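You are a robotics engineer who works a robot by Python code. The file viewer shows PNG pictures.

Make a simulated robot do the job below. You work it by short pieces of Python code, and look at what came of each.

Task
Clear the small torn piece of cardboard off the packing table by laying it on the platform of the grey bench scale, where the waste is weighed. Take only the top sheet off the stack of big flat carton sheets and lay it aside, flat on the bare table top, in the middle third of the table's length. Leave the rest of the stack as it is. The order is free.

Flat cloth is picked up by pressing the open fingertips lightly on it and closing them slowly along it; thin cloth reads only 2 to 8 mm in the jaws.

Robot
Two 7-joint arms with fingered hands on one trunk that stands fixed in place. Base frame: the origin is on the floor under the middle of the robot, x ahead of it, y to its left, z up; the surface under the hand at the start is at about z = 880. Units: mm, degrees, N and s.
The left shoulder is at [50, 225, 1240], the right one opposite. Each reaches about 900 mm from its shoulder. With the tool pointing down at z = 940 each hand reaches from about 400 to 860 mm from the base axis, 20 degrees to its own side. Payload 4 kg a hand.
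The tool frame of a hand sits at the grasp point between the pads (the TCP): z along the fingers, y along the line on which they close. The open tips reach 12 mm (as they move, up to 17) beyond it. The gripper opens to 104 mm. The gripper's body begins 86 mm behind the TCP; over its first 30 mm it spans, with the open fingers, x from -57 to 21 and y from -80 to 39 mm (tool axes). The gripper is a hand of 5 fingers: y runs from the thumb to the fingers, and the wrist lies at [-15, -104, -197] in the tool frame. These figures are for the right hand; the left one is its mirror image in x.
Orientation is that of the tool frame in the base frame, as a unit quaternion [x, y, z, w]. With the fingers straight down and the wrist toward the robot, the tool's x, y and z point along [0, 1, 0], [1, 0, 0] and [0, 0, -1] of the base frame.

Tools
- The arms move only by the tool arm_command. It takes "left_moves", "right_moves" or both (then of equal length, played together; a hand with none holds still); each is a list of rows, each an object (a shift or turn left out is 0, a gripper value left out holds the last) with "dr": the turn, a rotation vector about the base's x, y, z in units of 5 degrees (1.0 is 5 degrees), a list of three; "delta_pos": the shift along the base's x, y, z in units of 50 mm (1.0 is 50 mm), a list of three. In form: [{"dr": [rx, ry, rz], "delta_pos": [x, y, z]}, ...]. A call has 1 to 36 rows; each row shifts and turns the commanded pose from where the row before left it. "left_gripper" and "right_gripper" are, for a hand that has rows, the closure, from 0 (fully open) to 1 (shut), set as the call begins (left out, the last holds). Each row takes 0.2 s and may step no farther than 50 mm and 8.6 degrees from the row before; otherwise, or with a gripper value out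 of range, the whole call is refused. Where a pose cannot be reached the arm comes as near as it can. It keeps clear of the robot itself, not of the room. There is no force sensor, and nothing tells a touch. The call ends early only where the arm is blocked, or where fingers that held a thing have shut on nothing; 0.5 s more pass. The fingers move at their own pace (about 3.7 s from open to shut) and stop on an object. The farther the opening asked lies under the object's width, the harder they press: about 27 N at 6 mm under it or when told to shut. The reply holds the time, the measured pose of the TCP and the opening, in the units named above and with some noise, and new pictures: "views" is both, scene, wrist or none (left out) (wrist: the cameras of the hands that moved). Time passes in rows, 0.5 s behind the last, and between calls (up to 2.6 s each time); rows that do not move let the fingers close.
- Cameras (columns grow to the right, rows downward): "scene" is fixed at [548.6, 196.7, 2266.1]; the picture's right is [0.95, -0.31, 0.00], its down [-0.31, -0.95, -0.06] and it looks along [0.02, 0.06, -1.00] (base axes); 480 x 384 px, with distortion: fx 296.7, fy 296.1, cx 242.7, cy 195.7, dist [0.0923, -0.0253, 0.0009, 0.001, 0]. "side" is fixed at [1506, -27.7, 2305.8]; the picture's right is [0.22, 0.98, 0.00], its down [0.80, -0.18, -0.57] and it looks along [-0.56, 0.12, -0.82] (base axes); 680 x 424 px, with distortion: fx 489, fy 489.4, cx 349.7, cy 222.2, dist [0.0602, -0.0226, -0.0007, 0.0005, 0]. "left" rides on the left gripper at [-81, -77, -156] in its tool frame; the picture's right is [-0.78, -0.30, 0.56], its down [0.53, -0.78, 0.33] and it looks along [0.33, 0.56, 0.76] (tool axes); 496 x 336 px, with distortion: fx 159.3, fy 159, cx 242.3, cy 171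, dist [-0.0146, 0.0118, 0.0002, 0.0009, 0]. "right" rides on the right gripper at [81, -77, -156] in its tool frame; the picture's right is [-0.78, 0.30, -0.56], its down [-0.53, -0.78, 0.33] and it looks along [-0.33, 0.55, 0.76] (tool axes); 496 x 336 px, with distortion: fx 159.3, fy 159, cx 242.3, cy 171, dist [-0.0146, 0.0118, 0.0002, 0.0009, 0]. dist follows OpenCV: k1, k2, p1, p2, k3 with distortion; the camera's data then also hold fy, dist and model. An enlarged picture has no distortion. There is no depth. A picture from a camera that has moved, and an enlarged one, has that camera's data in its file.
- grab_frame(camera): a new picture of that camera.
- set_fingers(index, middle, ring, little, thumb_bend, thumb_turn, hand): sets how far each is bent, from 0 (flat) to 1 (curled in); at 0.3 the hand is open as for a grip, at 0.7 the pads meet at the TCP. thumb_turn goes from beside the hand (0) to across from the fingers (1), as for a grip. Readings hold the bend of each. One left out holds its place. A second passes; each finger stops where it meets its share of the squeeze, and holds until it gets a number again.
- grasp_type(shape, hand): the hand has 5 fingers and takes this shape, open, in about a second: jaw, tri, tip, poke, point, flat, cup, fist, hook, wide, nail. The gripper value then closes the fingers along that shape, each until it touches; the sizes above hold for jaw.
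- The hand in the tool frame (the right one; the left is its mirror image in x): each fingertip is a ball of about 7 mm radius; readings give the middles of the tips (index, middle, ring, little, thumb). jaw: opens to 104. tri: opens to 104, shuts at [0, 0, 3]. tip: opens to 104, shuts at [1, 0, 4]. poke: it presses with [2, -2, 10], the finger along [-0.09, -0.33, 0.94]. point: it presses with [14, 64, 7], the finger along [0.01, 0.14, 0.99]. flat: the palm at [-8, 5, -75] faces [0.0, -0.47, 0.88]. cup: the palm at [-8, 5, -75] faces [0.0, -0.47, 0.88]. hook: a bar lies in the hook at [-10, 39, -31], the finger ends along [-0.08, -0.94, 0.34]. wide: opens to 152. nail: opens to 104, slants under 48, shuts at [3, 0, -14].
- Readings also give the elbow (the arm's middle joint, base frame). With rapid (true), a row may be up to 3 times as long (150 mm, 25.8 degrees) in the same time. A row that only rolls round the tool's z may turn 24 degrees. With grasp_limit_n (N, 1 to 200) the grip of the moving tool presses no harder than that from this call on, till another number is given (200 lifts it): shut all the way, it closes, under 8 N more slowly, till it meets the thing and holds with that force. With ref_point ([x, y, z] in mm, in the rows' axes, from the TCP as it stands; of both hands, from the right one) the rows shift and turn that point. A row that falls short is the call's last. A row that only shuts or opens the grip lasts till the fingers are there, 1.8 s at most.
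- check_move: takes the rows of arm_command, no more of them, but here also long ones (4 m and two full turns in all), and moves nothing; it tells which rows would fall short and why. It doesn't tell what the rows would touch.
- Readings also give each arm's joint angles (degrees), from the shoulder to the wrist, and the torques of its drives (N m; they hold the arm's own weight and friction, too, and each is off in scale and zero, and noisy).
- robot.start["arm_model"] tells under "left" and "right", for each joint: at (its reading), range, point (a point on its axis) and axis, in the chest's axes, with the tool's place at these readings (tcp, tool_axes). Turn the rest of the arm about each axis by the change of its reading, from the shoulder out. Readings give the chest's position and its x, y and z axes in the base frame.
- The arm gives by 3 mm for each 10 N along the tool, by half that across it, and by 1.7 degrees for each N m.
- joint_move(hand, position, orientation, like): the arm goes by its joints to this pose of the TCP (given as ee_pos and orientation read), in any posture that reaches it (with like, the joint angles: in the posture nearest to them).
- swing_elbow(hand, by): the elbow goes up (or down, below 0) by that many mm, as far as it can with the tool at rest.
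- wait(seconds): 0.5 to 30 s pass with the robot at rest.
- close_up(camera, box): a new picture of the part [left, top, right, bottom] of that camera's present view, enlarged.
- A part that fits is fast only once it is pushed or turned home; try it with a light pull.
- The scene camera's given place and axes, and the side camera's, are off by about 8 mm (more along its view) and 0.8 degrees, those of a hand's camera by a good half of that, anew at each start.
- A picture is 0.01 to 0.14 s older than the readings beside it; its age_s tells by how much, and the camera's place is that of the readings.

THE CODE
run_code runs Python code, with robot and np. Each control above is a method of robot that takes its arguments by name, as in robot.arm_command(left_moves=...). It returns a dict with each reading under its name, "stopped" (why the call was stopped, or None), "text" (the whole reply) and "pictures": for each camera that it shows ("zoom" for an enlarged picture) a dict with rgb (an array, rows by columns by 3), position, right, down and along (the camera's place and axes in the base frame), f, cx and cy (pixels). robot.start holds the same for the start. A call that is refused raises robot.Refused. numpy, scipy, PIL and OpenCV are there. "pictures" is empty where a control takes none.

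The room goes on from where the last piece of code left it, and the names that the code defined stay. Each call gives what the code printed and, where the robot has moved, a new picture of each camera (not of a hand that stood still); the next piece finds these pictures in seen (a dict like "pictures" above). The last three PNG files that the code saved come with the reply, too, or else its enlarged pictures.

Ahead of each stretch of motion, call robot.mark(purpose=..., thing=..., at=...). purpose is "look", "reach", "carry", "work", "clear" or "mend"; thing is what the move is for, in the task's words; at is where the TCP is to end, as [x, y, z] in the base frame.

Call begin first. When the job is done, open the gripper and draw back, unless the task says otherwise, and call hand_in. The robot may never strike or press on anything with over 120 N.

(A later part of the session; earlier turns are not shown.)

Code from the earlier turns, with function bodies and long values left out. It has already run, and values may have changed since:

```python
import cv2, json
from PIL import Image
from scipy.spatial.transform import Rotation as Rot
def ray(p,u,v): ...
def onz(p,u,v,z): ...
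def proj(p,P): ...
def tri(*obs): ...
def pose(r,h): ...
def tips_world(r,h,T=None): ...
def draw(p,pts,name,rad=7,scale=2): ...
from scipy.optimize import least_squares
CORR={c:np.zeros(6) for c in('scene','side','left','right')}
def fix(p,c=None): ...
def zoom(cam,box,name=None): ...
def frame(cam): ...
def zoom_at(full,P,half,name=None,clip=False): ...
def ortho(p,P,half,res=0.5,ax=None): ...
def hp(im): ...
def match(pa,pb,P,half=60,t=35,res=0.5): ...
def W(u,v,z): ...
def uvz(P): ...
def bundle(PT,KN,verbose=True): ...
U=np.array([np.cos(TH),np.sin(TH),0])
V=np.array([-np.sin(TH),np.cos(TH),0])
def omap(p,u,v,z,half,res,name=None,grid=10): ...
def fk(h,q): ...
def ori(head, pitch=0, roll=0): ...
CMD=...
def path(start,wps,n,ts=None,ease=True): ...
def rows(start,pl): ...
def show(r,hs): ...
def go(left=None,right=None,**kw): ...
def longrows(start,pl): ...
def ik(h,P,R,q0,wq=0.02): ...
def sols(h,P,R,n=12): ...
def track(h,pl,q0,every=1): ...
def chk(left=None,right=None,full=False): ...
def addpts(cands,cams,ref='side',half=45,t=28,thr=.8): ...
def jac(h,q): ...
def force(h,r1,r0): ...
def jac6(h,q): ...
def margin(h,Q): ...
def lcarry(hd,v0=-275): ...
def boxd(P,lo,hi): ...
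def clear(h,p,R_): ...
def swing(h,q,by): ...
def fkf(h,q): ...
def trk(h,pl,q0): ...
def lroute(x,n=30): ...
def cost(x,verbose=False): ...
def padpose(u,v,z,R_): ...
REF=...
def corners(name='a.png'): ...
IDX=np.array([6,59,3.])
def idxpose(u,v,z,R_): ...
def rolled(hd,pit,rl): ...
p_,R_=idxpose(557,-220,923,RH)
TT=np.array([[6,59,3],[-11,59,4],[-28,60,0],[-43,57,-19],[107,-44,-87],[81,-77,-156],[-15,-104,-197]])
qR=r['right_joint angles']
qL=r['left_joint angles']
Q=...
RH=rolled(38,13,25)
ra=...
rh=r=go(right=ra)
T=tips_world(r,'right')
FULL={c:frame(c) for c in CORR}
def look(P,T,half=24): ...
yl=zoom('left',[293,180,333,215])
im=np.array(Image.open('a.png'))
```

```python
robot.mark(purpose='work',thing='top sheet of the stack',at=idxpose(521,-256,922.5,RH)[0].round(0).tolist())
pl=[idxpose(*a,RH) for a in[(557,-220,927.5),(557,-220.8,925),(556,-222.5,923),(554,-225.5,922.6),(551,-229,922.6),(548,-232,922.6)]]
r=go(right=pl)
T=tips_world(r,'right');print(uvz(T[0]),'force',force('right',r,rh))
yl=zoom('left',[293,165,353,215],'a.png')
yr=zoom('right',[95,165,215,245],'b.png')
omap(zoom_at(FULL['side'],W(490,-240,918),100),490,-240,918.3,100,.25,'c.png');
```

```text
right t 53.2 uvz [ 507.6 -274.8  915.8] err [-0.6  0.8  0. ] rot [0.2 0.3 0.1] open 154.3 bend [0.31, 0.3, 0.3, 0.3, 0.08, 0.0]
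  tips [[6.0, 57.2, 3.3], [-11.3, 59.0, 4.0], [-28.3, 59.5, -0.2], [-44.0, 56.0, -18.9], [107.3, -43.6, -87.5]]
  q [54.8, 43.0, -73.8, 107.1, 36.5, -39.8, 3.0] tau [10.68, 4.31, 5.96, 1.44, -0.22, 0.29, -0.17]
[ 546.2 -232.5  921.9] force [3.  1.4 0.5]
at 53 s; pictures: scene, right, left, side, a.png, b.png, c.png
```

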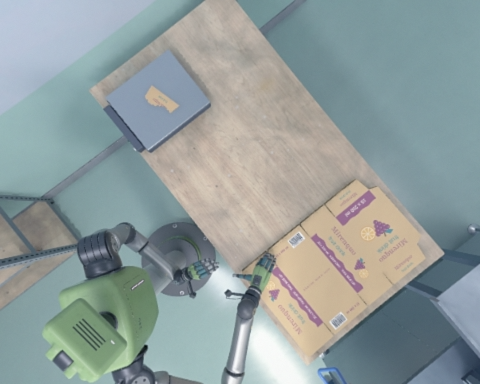

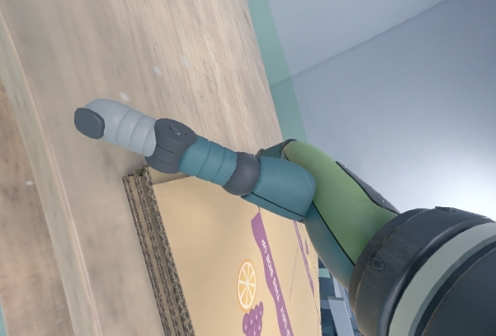

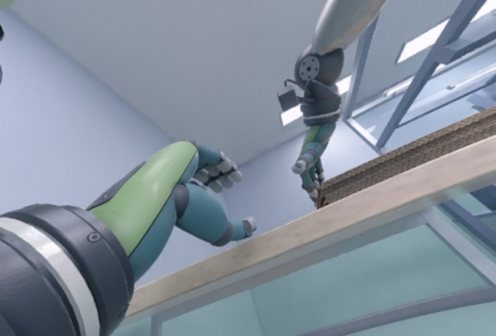

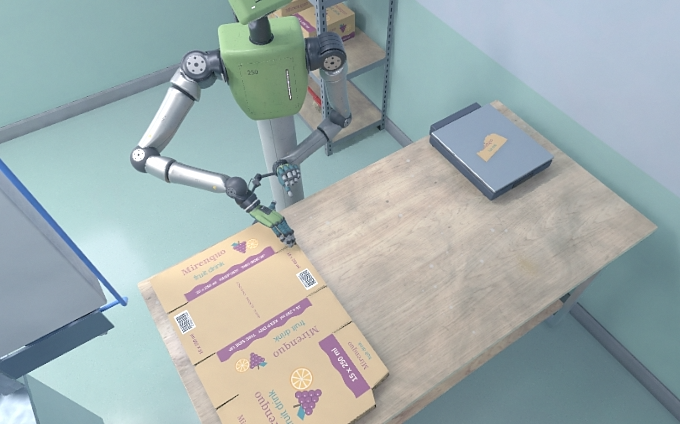

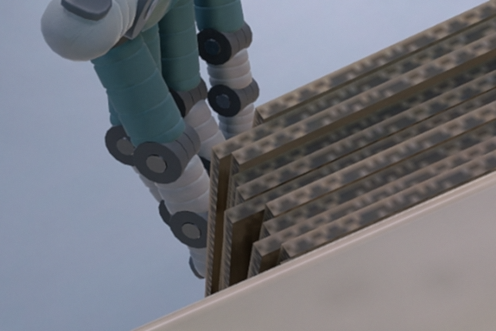

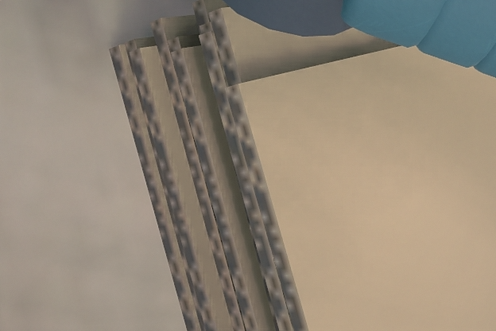

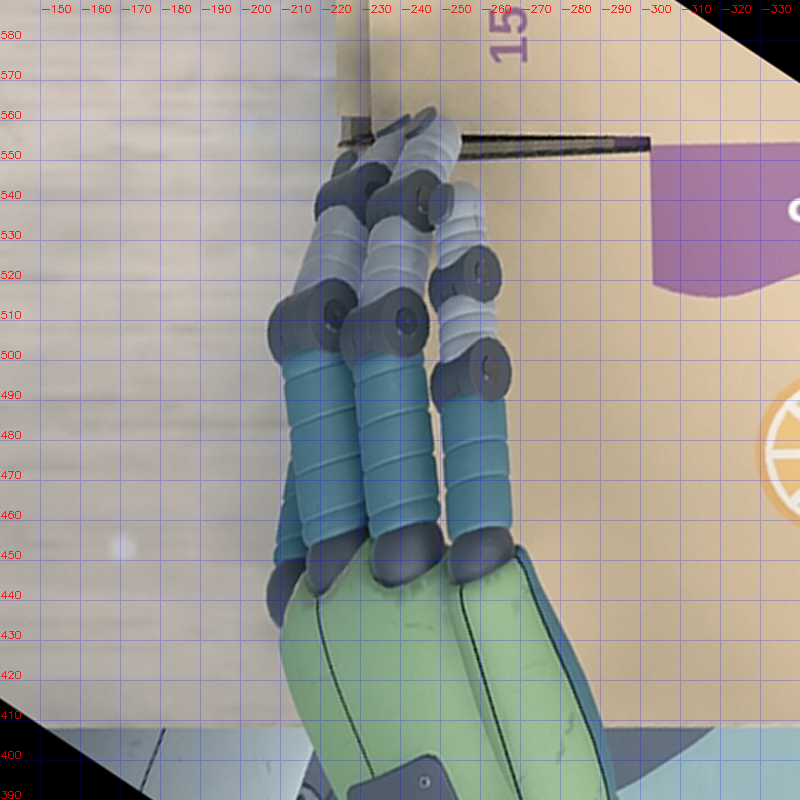

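```python
C0=np.array([774,-449.5]);SP=np.zeros(3)
FEAT=[(700,-260),(610,-640),(1000,-260),(960,-440),(830,-550),(480,-370),(1010,-640),(850,-400)]
def sheet_pt(uv,sp=None):
    sp=SP if sp is None else sp;a=np.radians(sp[2]);M=np.array([[np.cos(a),-np.sin(a)],[np.sin(a),np.cos(a)]])
    return (np.array(uv,float)-C0)@M.T+C0+sp[:2]
def sheet_pose(guess=None,z=918.3,box=[120,200,420,424]):
    global SP
    if guess is not None: SP=np.array(guess,float)
    now=zoom('side',box)
    for it in range(2):
        A=[];B=[];a=np.radians(SP[2]);eu=U*np.cos(a)+V*np.sin(a);ev=-U*np.sin(a)+V*np.cos(a)
        for f in FEAT:
            t=hp(ortho(REF['side'],W(*f,918.3),70,.5,ax=(U,V)))[70:-70,70:-70];g=sheet_pt(f)
            im=hp(ortho(now,W(*g,z),70,.5,ax=(eu,ev)))
            _,s,_,(x,y)=cv2.minMaxLoc(cv2.matchTemplate(im,t,cv2.TM_CCOEFF_NORMED))
            if s>.8: A.append(f);B.append(g+uvz(eu*(x-70)*.5+ev*(y-70)*.5)[:2])
        o=least_squares(lambda sp:(sheet_pt(A,sp)-B).ravel(),SP);SP=o.x
    print('sheet',np.round(SP,2).tolist(),'n',len(A),'res',abs(o.fun).max().round(1),'NL',sheet_pt((412.3,-227)),'NR',sheet_pt((414.5,-677)))
sheet_pose()
pl=[idxpose(*a,RH) for a in[(546,-234,921.8),(542,-238,921.6),(538,-242,921.6),(535,-245,921.6)]]
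r=go(right=pl)
T=tips_world(r,'right');print(uvz(T[0]),'force',force('right',r,rh))
sheet_pose()
yl=zoom('left',[293,150,383,215],'a.png')
omap(zoom_at(FULL['side'],W(490,-240,918),100),490,-240,918.3,100,.25,'c.png');
```

```text
sheet [1.87, -7.64, 0.6] n 8 res 29.9 NL [ 411.9 -238.4] NR [ 418.8 -688.4]
right t 54.3 uvz [ 495.2 -287.8  912.9] err [-0.   0.8 -1.9] rot [0.2 0.1 0.1] open 154.7 bend [0.3, 0.3, 0.3, 0.3, 0.08, 0.0]
  tips [[6.0, 57.2, 3.3], [-11.3, 59.0, 4.0], [-28.3, 59.5, -0.2], [-44.0, 56.0, -18.9], [107.3, -43.6, -87.5]]
  q [54.1, 46.1, -73.6, 109.1, 37.1, -38.6, 2.5] tau [9.52, 3.93, 5.81, 1.9, -0.11, 0.21, -0.21]
[ 533.7 -245.4  919.2] force [4.5 1.2 0.2]
sheet [2.45, -7.15, 0.85] n 8 res 28.3 NL [ 411.5 -239.6] NR [ 420.4 -689.5]
at 54 s; pictures: scene, right, side, a.png, c.png
```

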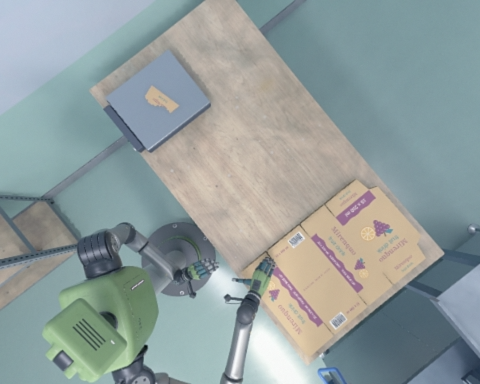

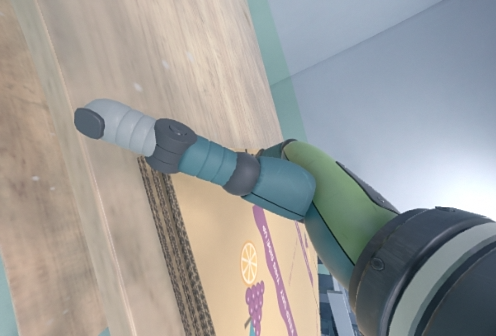

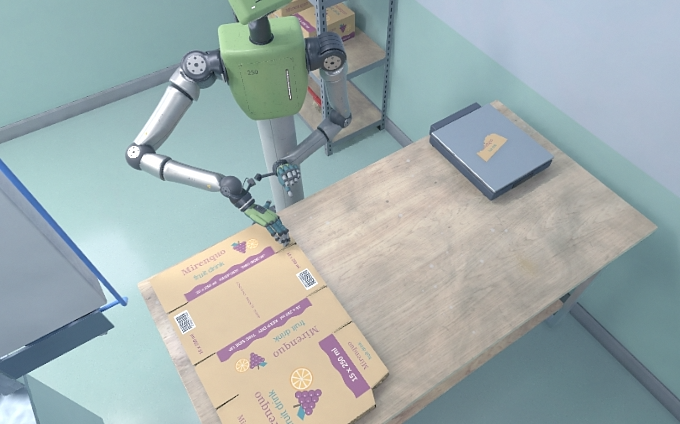

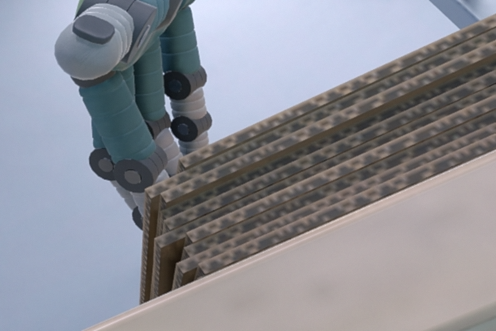

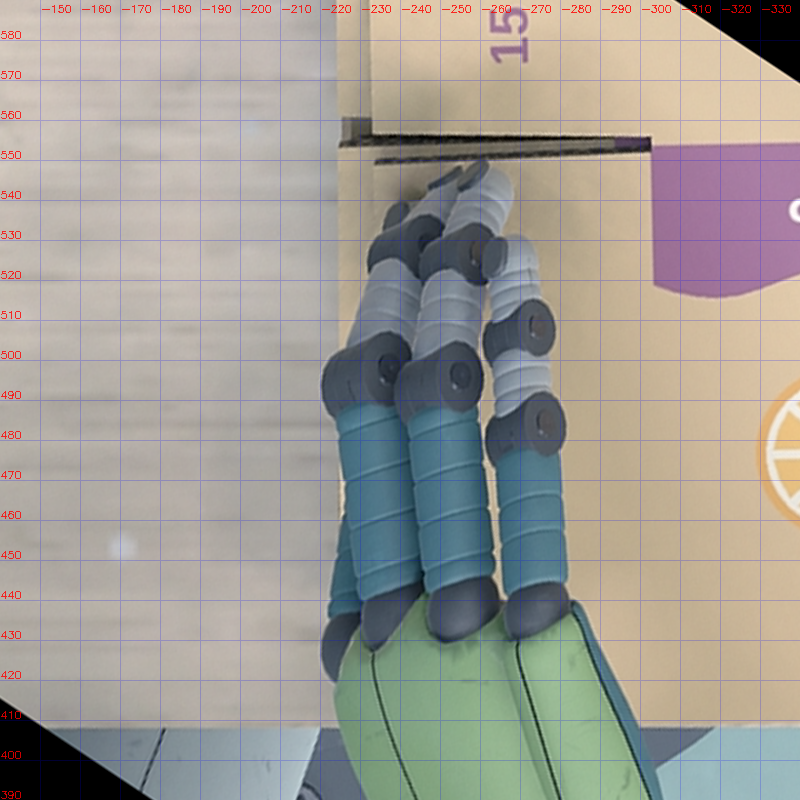

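```python
robot.mark(purpose='mend',thing='top sheet of the stack',at=idxpose(543,-225.5,918.3,RH)[0].round(0).tolist())
pl=[idxpose(*a,RH) for a in[(536,-243.5,927),(539,-238,932),(543,-229,933),(544,-225,929),(544,-224.8,923.5),(543.5,-225.5,919.5),(542,-227.5,918.3),(539,-231,918.3),(535,-235.3,918.3),(531,-239.6,918.3),(528,-242.8,918.3)]]
print(uvz(pl[-1][0]+RH.apply(TT[4])))
r=go(right=pl)
T=tips_world(r,'right');print(uvz(T),'force',force('right',r,rh))
FEAT=[(700,-265),(610,-635),(960,-440),(830,-550),(1020,-450),(850,-400)]
def sheet_pose(guess=None,z=918.3,box=[120,200,420,424]):
    global SP
    if guess is not None: SP=np.array(guess,float)
    now=zoom('side',box)
    for it in range(2):
        A=[];B=[];a=np.radians(SP[2]);eu=U*np.cos(a)+V*np.sin(a);ev=-U*np.sin(a)+V*np.cos(a)
        for f in FEAT:
            t=hp(ortho(REF['side'],W(*f,918.3),70,.5,ax=(U,V)))[70:-70,70:-70];g=sheet_pt(f)
            im=hp(ortho(now,W(*g,z),70,.5,ax=(eu,ev)))
            _,s,_,(x,y)=cv2.minMaxLoc(cv2.matchTemplate(im,t,cv2.TM_CCOEFF_NORMED))
            if s>.8: A.append(f);B.append(g+uvz(eu*(x-70)*.5+ev*(y-70)*.5)[:2])
        o=least_squares(lambda sp:(sheet_pt(A,sp)-B).ravel(),SP,loss='cauchy');SP=o.x
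    print('sheet',np.round(SP,2).tolist(),'n',len(A),'res',abs(o.fun).max().round(1),'NL',sheet_pt((412.3,-227)),'NR',sheet_pt((414.5,-677)))
sheet_pose()
yl=zoom('left',[293,150,383,215],'a.png')
omap(zoom_at(FULL['side'],W(490,-240,918),100),490,-240,918.3,100,.25,'c.png');
```

```text
[ 359.8 -223.4  934.1]
right t 56.8 uvz [ 489.9 -286.9  911. ] err [ 1.7 -0.6 -0.5] rot [0.1 0.2 0.1] open 155.3 bend [0.29, 0.3, 0.3, 0.3, 0.08, 0.01]
  tips [[6.0, 59.1, 2.6], [-11.3, 59.0, 4.0], [-28.3, 59.5, -0.2], [-44.0, 56.0, -18.9], [107.3, -43.6, -87.5]]
  q [52.9, 46.4, -73.2, 110.2, 35.8, -39.0, 3.1] tau [10.53, 4.17, 5.85, 1.94, -0.24, 0.42, -0.03]
[[ 529.6 -243.2  918.2]
 [ 539.8 -255.9  924.2]
 [ 547.9 -266.9  935.1]
 [ 546.2 -277.   957.5]
 [ 361.4 -223.7  934.6]] force [3.4 0.8 0.1]
sheet [-1.65, -8.87, 2.78] n 6 res 0.0 NL [ 400.3 -253.6] NR [ 424.3 -703. ]
at 57 s; pictures: scene, right, left, side, a.png, c.png
```

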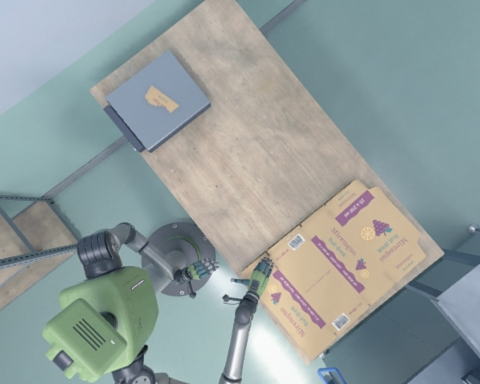

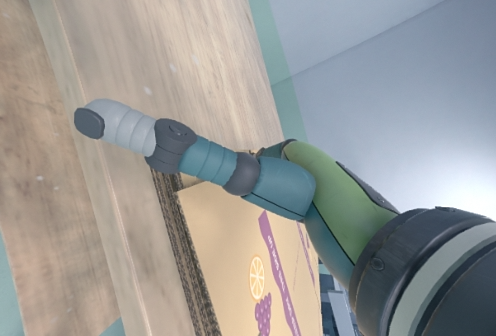

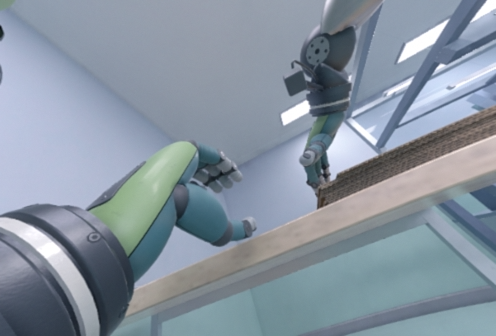

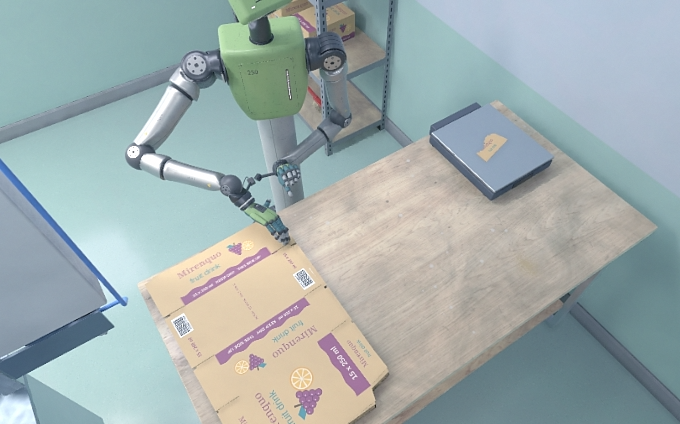

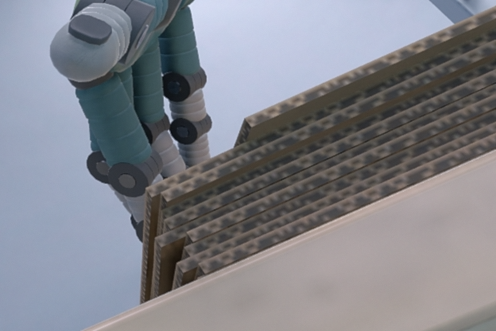

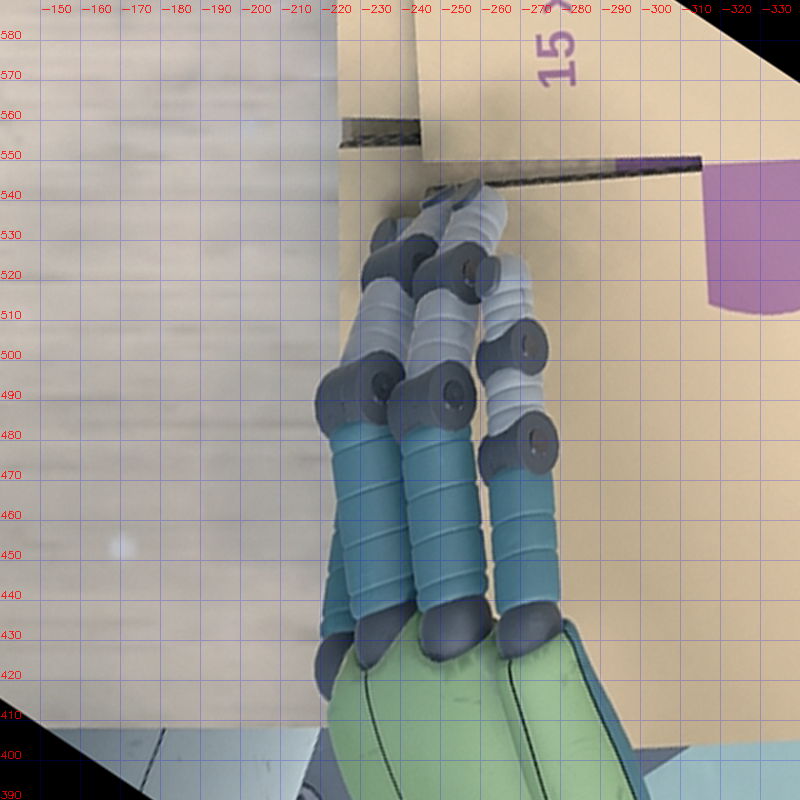

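```python
robot.mark(purpose='work',thing='top sheet of the stack',at=idxpose(503,-273,918,RH)[0].round(0).tolist())
pl=path(CMD['right'],[idxpose(503,-273,918.1,RH)],9)
r=go(right=pl)
T=tips_world(r,'right');print(uvz(T),'force',force('right',r,rh))
sheet_pose([-3,-20,7])
yl=zoom('left',[293,120,413,215],'a.png')
omap(zoom('scene',[225,160,470,375]),770,-450,918.3,450,1,'b.png',50);
```

```text
right t 58.9 uvz [ 463.4 -316.   910.6] err [ 0.2  0.6 -0.7] rot [0.1 0.3 0.1] open 155.3 bend [0.29, 0.3, 0.3, 0.3, 0.08, 0.01]
  tips [[6.0, 59.1, 2.6], [-11.3, 59.0, 4.0], [-28.3, 59.5, -0.2], [-44.0, 56.0, -18.9], [107.3, -43.6, -87.5]]
  q [52.0, 52.9, -73.2, 113.2, 38.5, -35.6, 1.1] tau [9.41, 5.87, 5.95, 1.6, -0.28, 0.5, -0.09]
[[ 503.1 -272.2  917.6]
 [ 513.4 -284.9  923.6]
 [ 521.5 -296.   934.5]
 [ 519.8 -306.1  957. ]
 [ 335.  -252.7  934.5]] force [3.2 1.1 0.1]
sheet [0.27, -20.22, 6.59] n 6 res 0.0 NL [ 389.4 -290.2] NR [ 443.3 -737. ]
at 59 s; pictures: scene, right, side, a.png, b.png
```

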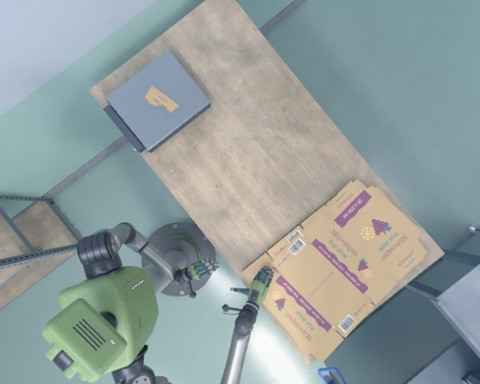

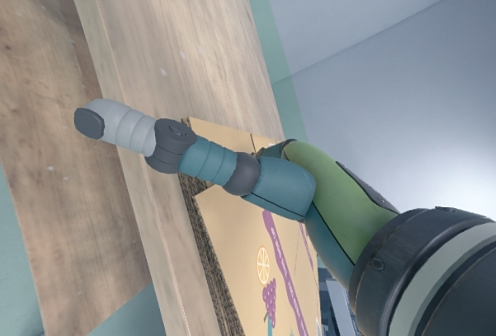

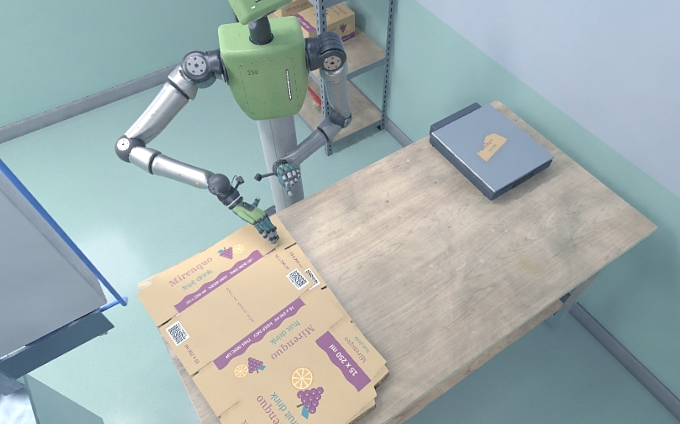

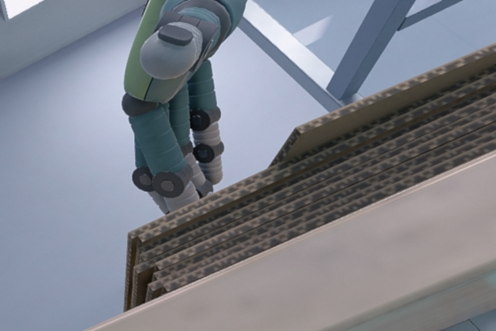

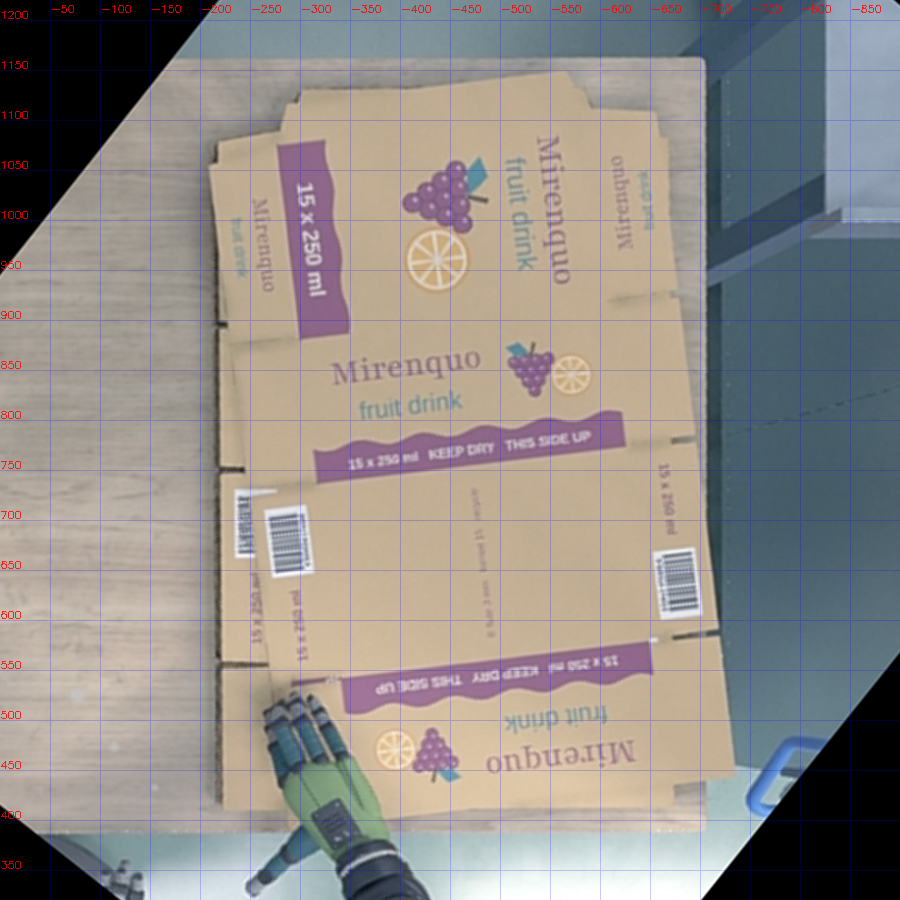

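```python
qR=r['right_joint angles'];qL=r['left_joint angles']
RR=ori(12,86)
def rroute(a,b,n=26):
    return path(CMD['right'],[idxpose(506,-273,965,RH),(W(*a[:3]),rolled(*a[3:])),(W(*b[:3]),rolled(*b[3:])),(W(305,-545,922),RR)],n)
RC=[(W(360,-545,922),RR)]+[(W(360,v,935),RR) for v in range(-545,-70,39)]+[(W(360,-75,884),RR)]
for a,b in[((450,-400,985,15,25,8),(350,-520,975,8,60,0)),((440,-420,980,5,25,0),(345,-530,965,5,60,0)),((440,-400,985,25,30,10),(345,-510,975,18,62,3)),((440,-400,985,35,35,15),(345,-510,975,28,65,5))]:
    pl=rroute(a,b);Q,E=trk('right',pl+RC,qR)
    print(margin('right',Q).round(0),abs(np.diff(Q,axis=0)).max(0).round(0),Q[25].round(0),Q[-1].round(0),E[-1,0].round(0),np.min([clear('right',*x) for x in pl[4:]],0));chk(right=pl+RC[::3]+RC[-1:])
for hd in(-18,-22,-26):
    la=path(CMD['left'],[(W(345,-270,921),ori(hd,84)),(W(372,-314,921),ori(hd,80))],12)
    lb=[(W(394,-324,921),ori(hd,80)),(W(396,-324,948),ori(hd,84)),(W(410,-324,948),ori(hd,86)),(W(410,-324,938),ori(hd,86)),(W(385,-270,935),ori(hd-3,86)),(W(360,-210,930),ori(hd-6.6,86))]+[(W(360,v,925),ori(hd-6.6,86)) for v in range(-170,270,38)]+[(W(360,260,882),ori(hd-6.6,86))]
    Q,E=trk('left',la+lb,qL);print(hd,margin('left',Q).round(0),Q[14].round(0),E[14,0].round(0),Q[-1].round(0));chk(left=la+lb)
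```

```text
[ 46.  30.  74.  27. 119.  43. 134.] [15.  4. 14. 11.  7.  8.  6.] [ -8.  48. -13.  73.  18.  72.  35.] [-18.   7. -36.  93.   0.  49.  -6.] [ -45. -259.  904.] [ 51 729  24]
right hand would fall short: row 32 (row 32: the arm would meet the other arm; short by 45.0 mm and 0.0 degrees; no clear posture reaches the last pose from here; it does with the tool turned by [-5.0, 9.0, 11.0] degrees about the base axes)
[ 40.  22.  74.  27. 120.  45. 114.] [17.  5. 16. 11. 11.  8.  8.] [-9. 39.  1. 73.  2. 70. 45.] [-24.  -1. -26.  93. -18.  51.   7.] [ -74. -209.  912.] [ 49 724  21]
right hand would fall short: row 32 (row 32: the arm would meet the other arm; short by 45.0 mm and 0.0 degrees; no clear posture reaches the last pose from here; it does with the tool turned by [-5.0, 9.0, 11.0] degrees about the base axes)
[37. 14. 70. 28. -4. 44. 10.] [25.  4. 27. 11. 45.  8. 46.] [  -8.   31.   12.   73.  168.  -71. -126.] [ -27.   -9.  -17.   93.  148.  -55. -162.] [ -89. -163.  924.] [ 50 734  22]
right hand would fall short: row 32 (row 32: the arm would meet the other arm; short by 45.0 mm and 0.0 degrees; no clear posture reaches the last pose from here; it does with the tool turned by [-5.0, 9.0, 11.0] degrees about the base axes)
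[ 41.  24.  67.  28. -22.  45.  -3.] [12.  4. 14. 11. 29.  8. 27.] [  -9.   41.   -1.   73.  186.  -70. -137.] [ -23.    1.  -28.   93.  166.  -50. -175.] [ -69. -220.  910.] [ 45 732  18]
right hand would fall short: row 32 (row 32: the arm would meet the other arm; short by 45.0 mm and 0.0 degrees; no clear posture reaches the last pose from here; it does with the tool turned by [-5.0, 9.0, 11.0] degrees about the base axes)
-18 [33.  8. 85. 31. 31.  9. 19.] [  10.  -14.  -57.   67. -127.  -70.  112.] [121. 125. 911.] [ -31.   64.  -51.   97. -120. -106.  153.]
every row is in reach
-22 [35. 11. 85. 31. 31.  9. 16.] [  11.  -11.  -58.   70. -126.  -66.  114.] [123. 141. 908.] [ -29.   65.  -54.   96. -121. -106.  156.]
every row is in reach
-26 [38. 14. 84. 31. 31.  9. 14.] [  11.   -8.  -59.   72. -126.  -63.  116.] [126. 157. 905.] [ -26.   67.  -56.   94. -122. -106.  158.]
every row is in reach
at 59 s; pictures: scene, side
```

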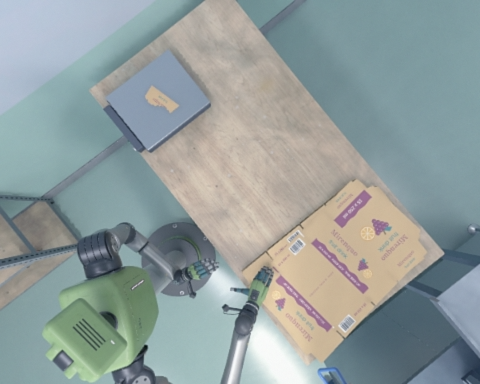

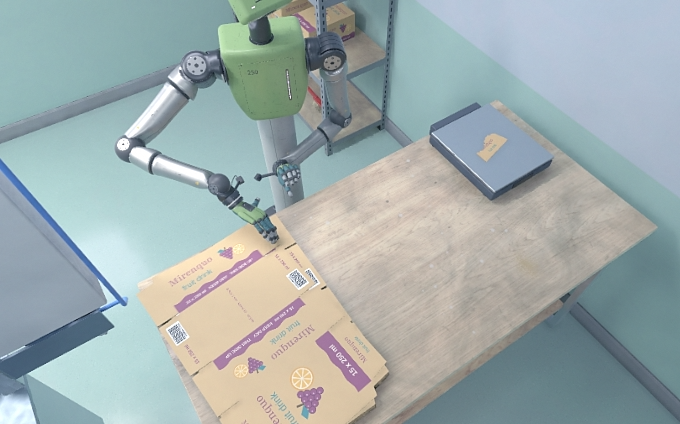

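```python
hd=-20
plr=rroute((450,-400,990,15,25,8),(350,-520,978,8,60,0),30)
pll=[CMD['left']]*16+path(CMD['left'],[(W(345,-270,921),ori(hd,84)),(W(372,-314,921),ori(hd,80))],14)
c=chk(left=pll,right=plr)
if 'short' not in c['text']:
    robot.mark(purpose='reach',thing='top sheet of the stack',at=W(394,-324,921).round(0).tolist())
    r=go(left=pll,right=plr,left_gripper=0.76,right_gripper=0.62)
    T=tips_world(r,'left');print(uvz(T))
    FULL={c:frame(c) for c in CORR}
    sheet_pose()
    yl=zoom('left',[180,130,330,250],'a.png')
    yr=zoom_at(FULL['right'],W(385,-315,912),60,'b.png',clip=True)
    omap(zoom_at(FULL['scene'],W(390,-300,918),80),390,-300,918.3,80,.2,'c.png');
```

```text
every row is in reach
left t 66.0 uvz [ 371.3 -314.   921.8] err [-0.7 -0.   0.8] rot [-0.1 -0.2  0.2] open 25.0 bend [0.6, 0.6, 0.6, 0.6, 0.6, 1.0]
  tips [[-5.8, 19.3, 3.6], [10.7, 19.8, 4.1], [27.4, 21.1, -0.1], [43.4, 21.9, -11.8], [0.1, -21.2, 2.8]]
  q [23.3, -6.0, -85.1, 72.0, -95.1, -87.2, 101.7] tau [9.77, -8.65, 3.7, 5.17, -1.06, -0.06, 0.06]
right t 66.0 uvz [ 304.6 -545.   922. ] err [-0.4  0.  -0. ] rot [-0.2  0.2  0.1] open 39.5 bend [0.55, 0.55, 0.55, 0.55, 0.55, 1.0]
  tips [[5.9, 27.5, 4.5], [-11.1, 27.2, 4.0], [-27.0, 26.8, 1.3], [-42.8, 28.9, -11.9], [-0.1, -26.8, 3.0]]
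  q [-8.0, 47.7, -12.4, 72.6, 17.7, 71.5, 35.2] tau [4.38, 15.23, 4.99, 3.3, 0.42, 0.46, 0.02]
[[ 375.8 -321.8  940.2]
 [ 381.9 -306.5  940.6]
 [ 383.9 -289.4  942.6]
 [ 378.6 -270.5  945.4]
 [ 370.6 -313.7  900.4]]
sheet [21.59, -24.23, 5.02] n 6 res 0.0 NL [ 415.8 -283.7] NR [ 457.4 -731.8]
at 66 s; pictures: scene, right, left, side, a.png, b.png, c.png
```

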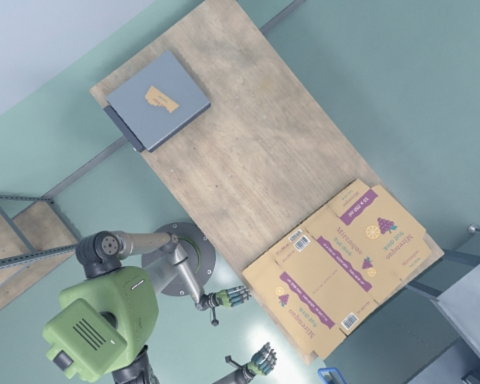

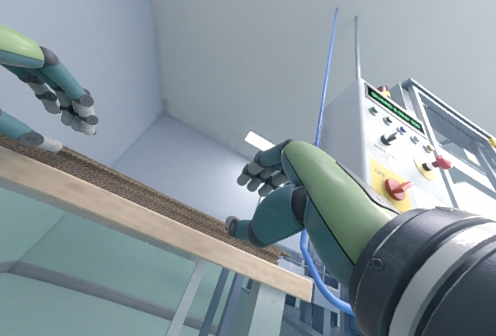

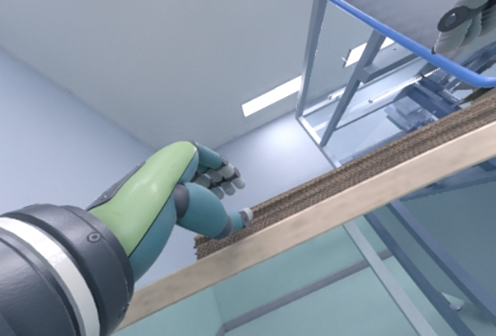

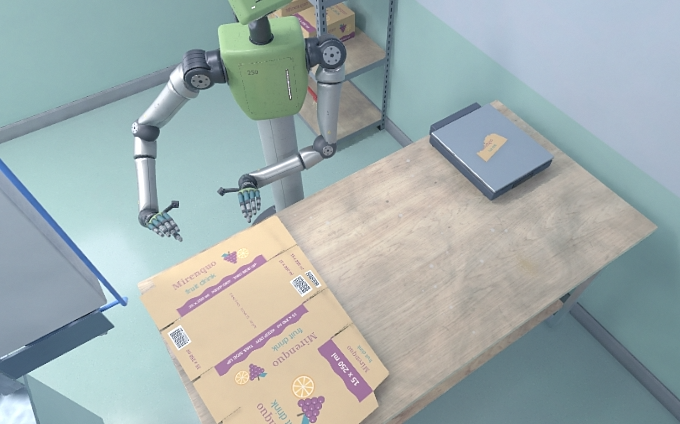

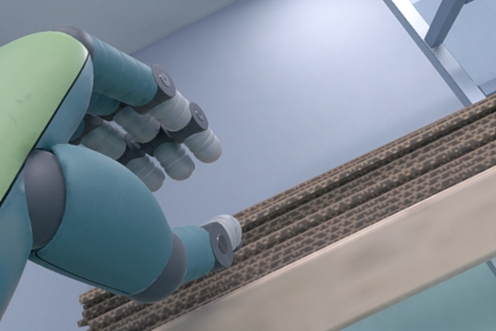

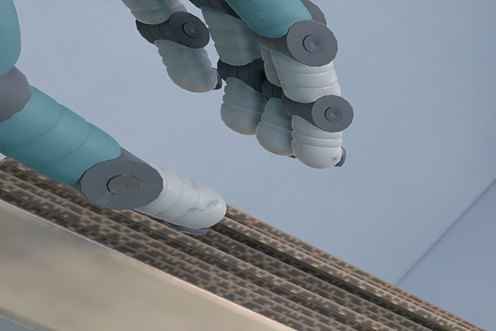

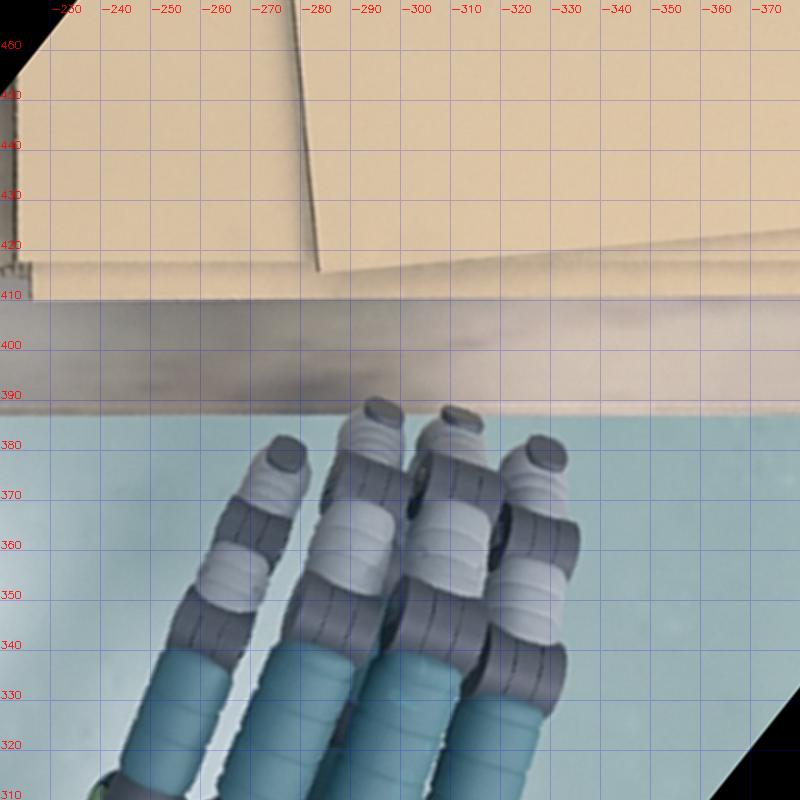

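```python
omap(zoom('scene',[225,160,470,375]),770,-450,918.3,450,1,'a.png',50)
omap(zoom_at(FULL['side'],W(450,-690,918),90),450,-690,918.3,90,.2,'b.png')
X,e=tri((fix(FULL['side']),123,302),(fix(FULL['scene']),322,373));print('blue',uvz(X),e)
X,e=tri((fix(FULL['side']),123,302),(fix(FULL['scene']),322,373),(fix(FULL['right']),306,262));print('blue',uvz(X),e)
p,R_=pose(r,'left')
for nm,a,b in(('tip',(227,231),(206,209)),('IP',(213,243),(128,178)),('MCP',(150,268),(-8,100))):
    X,e=tri((fix(yl),*a),(fix(yr),*b));print(nm,R_.inv().apply(X-p),np.round(e,1))
zoom('right',[220,200,370,336],'c.png');
print(r['text'])
```

```text
blue [ 417.2 -787.6  877.7] [3.4595859394257387, 3.459585939425528]
blue [ 434.6 -770.2  912.9] [12.56912308633637, 15.016858148090218, 12.42009370866681]
tip [ -0.5 -18.6   5.5] [0.3 0.3]
IP [ -4.5 -28.  -16.1] [0.3 0.3]
MCP [  6.5 -33.5 -41.7] [0.5 0.5]
clock: 66.0
left_ee_pos: [459.2, -160.1, 921.8]
left_orientation: [0.535, 0.546, 0.46, 0.451]
left_opening: 25.0
left_shape: jaw
left_bend: [0.6, 0.6, 0.6, 0.6, 0.6, 1.0]
left_fingertips: [[-5.8, 19.3, 3.6], [10.7, 19.8, 4.1], [27.4, 21.1, -0.1], [43.4, 21.9, -11.8], [0.1, -21.2, 2.8]]
left_joint angles: [23.3, -6.0, -85.1, 72.0, -95.1, -87.2, 101.7]
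left_joint torques: [9.77, -8.65, 3.7, 5.17, -1.06, -0.06, 0.06]
left_elbow: [191.9, 168.4, 926.3]
right_ee_pos: [479.7, -399.6, 922.0]
right_orientation: [0.349, 0.645, 0.598, 0.325]
right_opening: 39.5
right_shape: jaw
right_bend: [0.55, 0.55, 0.55, 0.55, 0.55, 1.0]
right_fingertips: [[5.9, 27.5, 4.5], [-11.1, 27.2, 4.0], [-27.0, 26.8, 1.3], [-42.8, 28.9, -11.9], [-0.1, -26.8, 3.0]]
right_joint angles: [-8.0, 47.7, -12.4, 72.6, 17.7, 71.5, 35.2]
right_joint torques: [4.38, 15.23, 4.99, 3.3, 0.42, 0.46, 0.02]
right_elbow: [36.8, -485.0, 1002.4]
left joints allow a turn about the tool's z of: [210.0, 0.0]
right joints allow a turn about the tool's z of: [90.0, -180.0]
chest position: [0.2, -0.1, 1239.4]
chest axes: [[1.0, 0.0, 0.0], [0.0, 1.0, 0.0], [0.0, 0.0, 1.0]]
at 66 s; pictures: a.png, b.png, c.png
```

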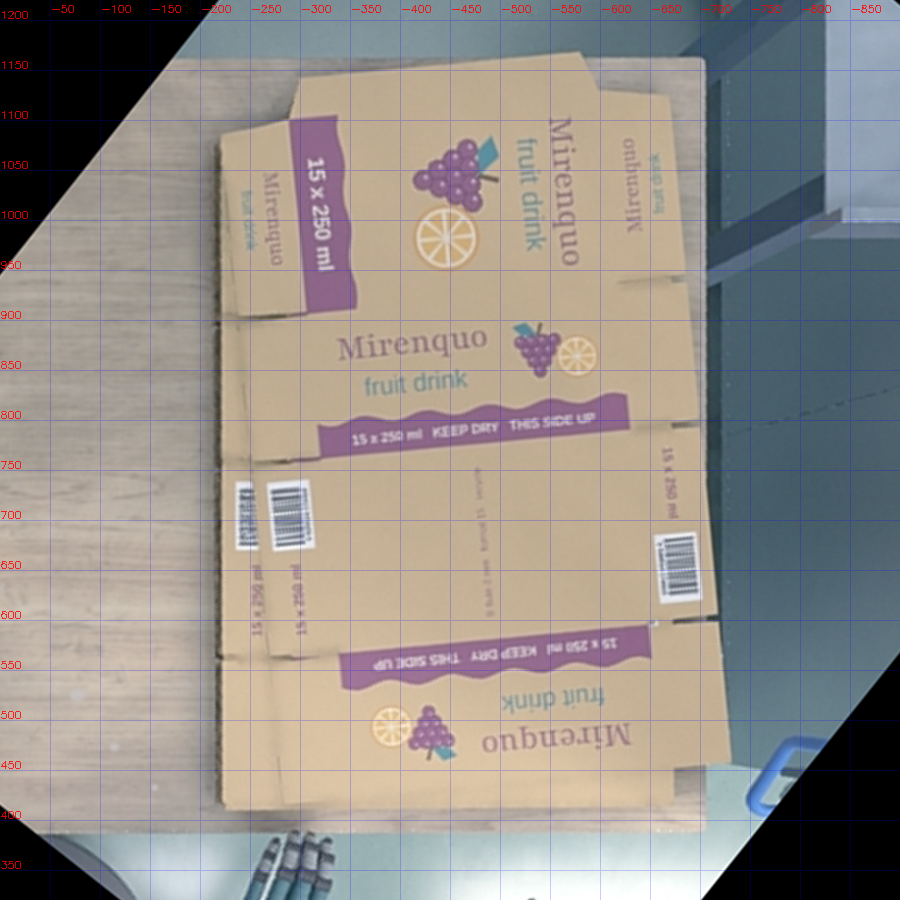

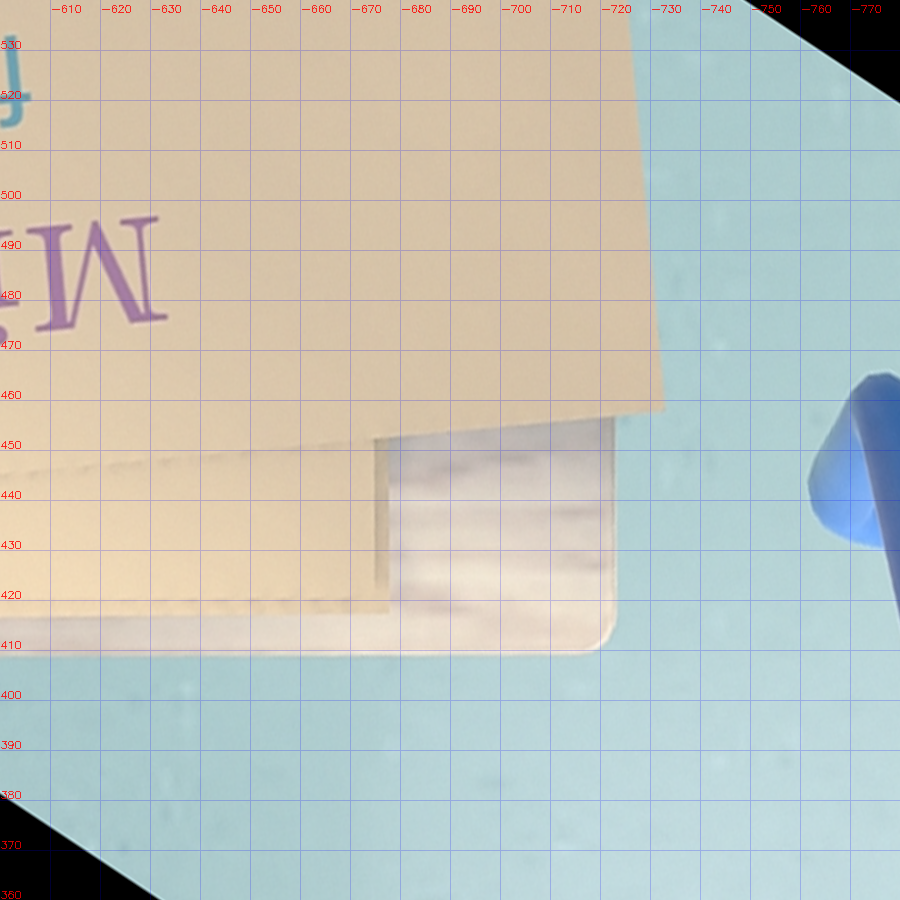

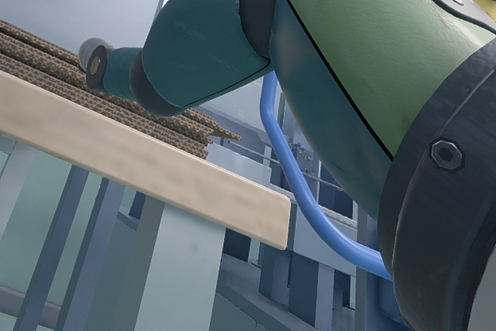

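```python
h1=zoom('scene',[300,345,356,384],'a.png');h2=zoom('side',[70,250,170,325],'b.png');h3=zoom('right',[270,180,380,330],'c.png')
print(uvz(h1['position']),uvz(h2['position']),uvz(h3['position']))
```

```text
[ 582.7  -13.  2266.1] [1396.  -565.6 2305.8] [ 129.8 -498.9  855.4]
at 66 s; pictures: a.png, b.png, c.png
```

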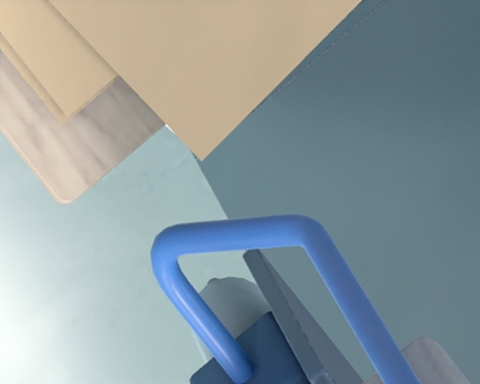

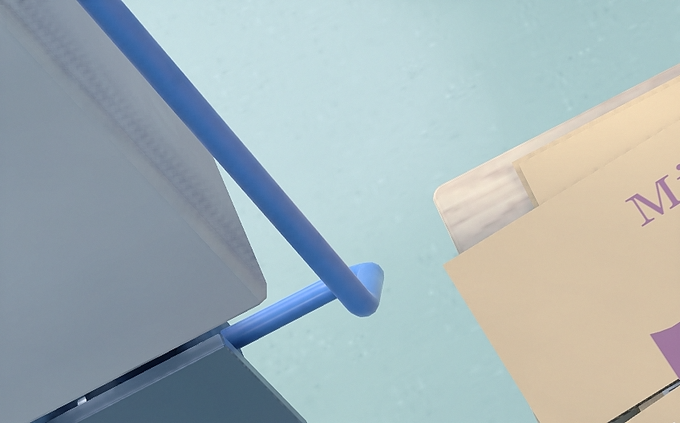

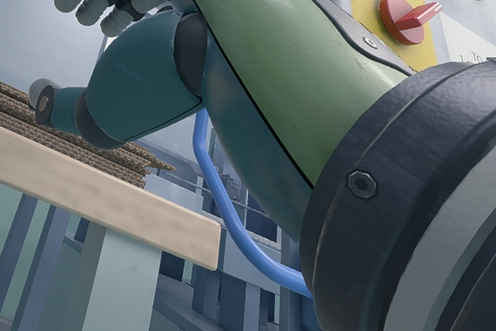

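```python
HO=[]
for nm,o in(('low',[(h1,168,246),(h2,368,277),(h3,245,245)]),('high',[(h1,306,231),(h2,363,302),(h3,201,150)])):
    X,e=tri(*[(fix(p),u,v) for p,u,v in o]);print(nm,uvz(X),np.round(e,1));HO.append(X)
o1,d1=ray(fix(h2),100,0);o2,d2=ray(fix(h1),306,231);_,d3=ray(fix(h1),395,380);n_=np.cross(d2,d3);X=o1+d1*((o2-o1)@n_)/(d1@n_);print('up',uvz(X))
qR=r['right_joint angles'];qL=r['left_joint angles']
for hr in(0,-8,-15):
    Rg=ori(hr,78)
    ra=path(CMD['right'],[(W(335,-670,928),ori(hr+3,80)),(W(425,-705,928),Rg)],14)+[(W(475,-705,928),Rg)]
    rb=[(W(475-s*115,-705+s*30,928),ori(hr-5*s,78+6*s)) for s in np.linspace(.1,1,6)]
    rc=[(W(360,v,935),ori(hr-5,86)) for v in np.linspace(-675,-130,15)]+[(W(360,-130,882),ori(hr-5,86))]
    Q,E=trk('right',ra+rb+rc,qR);print(hr,margin('right',Q).round(0),Q[14].round(0),Q[20].round(0),Q[-1].round(0),E[-1].round(0).tolist())
    chk(right=ra+rb)
```

```text
low [ 411.6 -778.1  874.7] [1.2 2.2 2. ]
high [ 476.8 -774.7  948.1] [2.4 2.5 2.4]
up [ 479.4 -772.5 1262.1]
0 [ 58. -13. 116. -95. 142. -30. 125.] [ 50.  32. -30.   2.   1.  80.  47.] [ 61.  26. -29. -41.   3. 112.  44.] [ 57. -34. -12. -80.  20. 141.  -1.] [[303.0, -26.0, 1100.0], [190.0, -63.0, 792.0]]
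right hand would fall short: row 15 (row 15: the arm is stretched; short by 7.0 mm and 0.0 degrees; another posture of the arm reaches the last pose)
-8 [ 37.  18. 119.  31. 141.  44. 135.] [ 33.  37. -23.  33.  11.  59.  37.] [ 4. 41. -6. 62. 22. 57. 26.] [-25.  -5. -27.  91.   5.  56. -24.] [[-84.0, -187.0, 918.0], [182.0, -36.0, 792.0]]
every row is in reach
-15 [ 36.  13. 119.  38. 139.  44. 137.] [ 27.  36. -18.  43.  16.  50.  28.] [ 1. 38. -2. 67. 25. 51. 17.] [-26. -10. -26.  89.   5.  59. -29.] [[-87.0, -158.0, 924.0], [178.0, -12.0, 792.0]]
every row is in reach
at 66 s; pictures: scene, side
```

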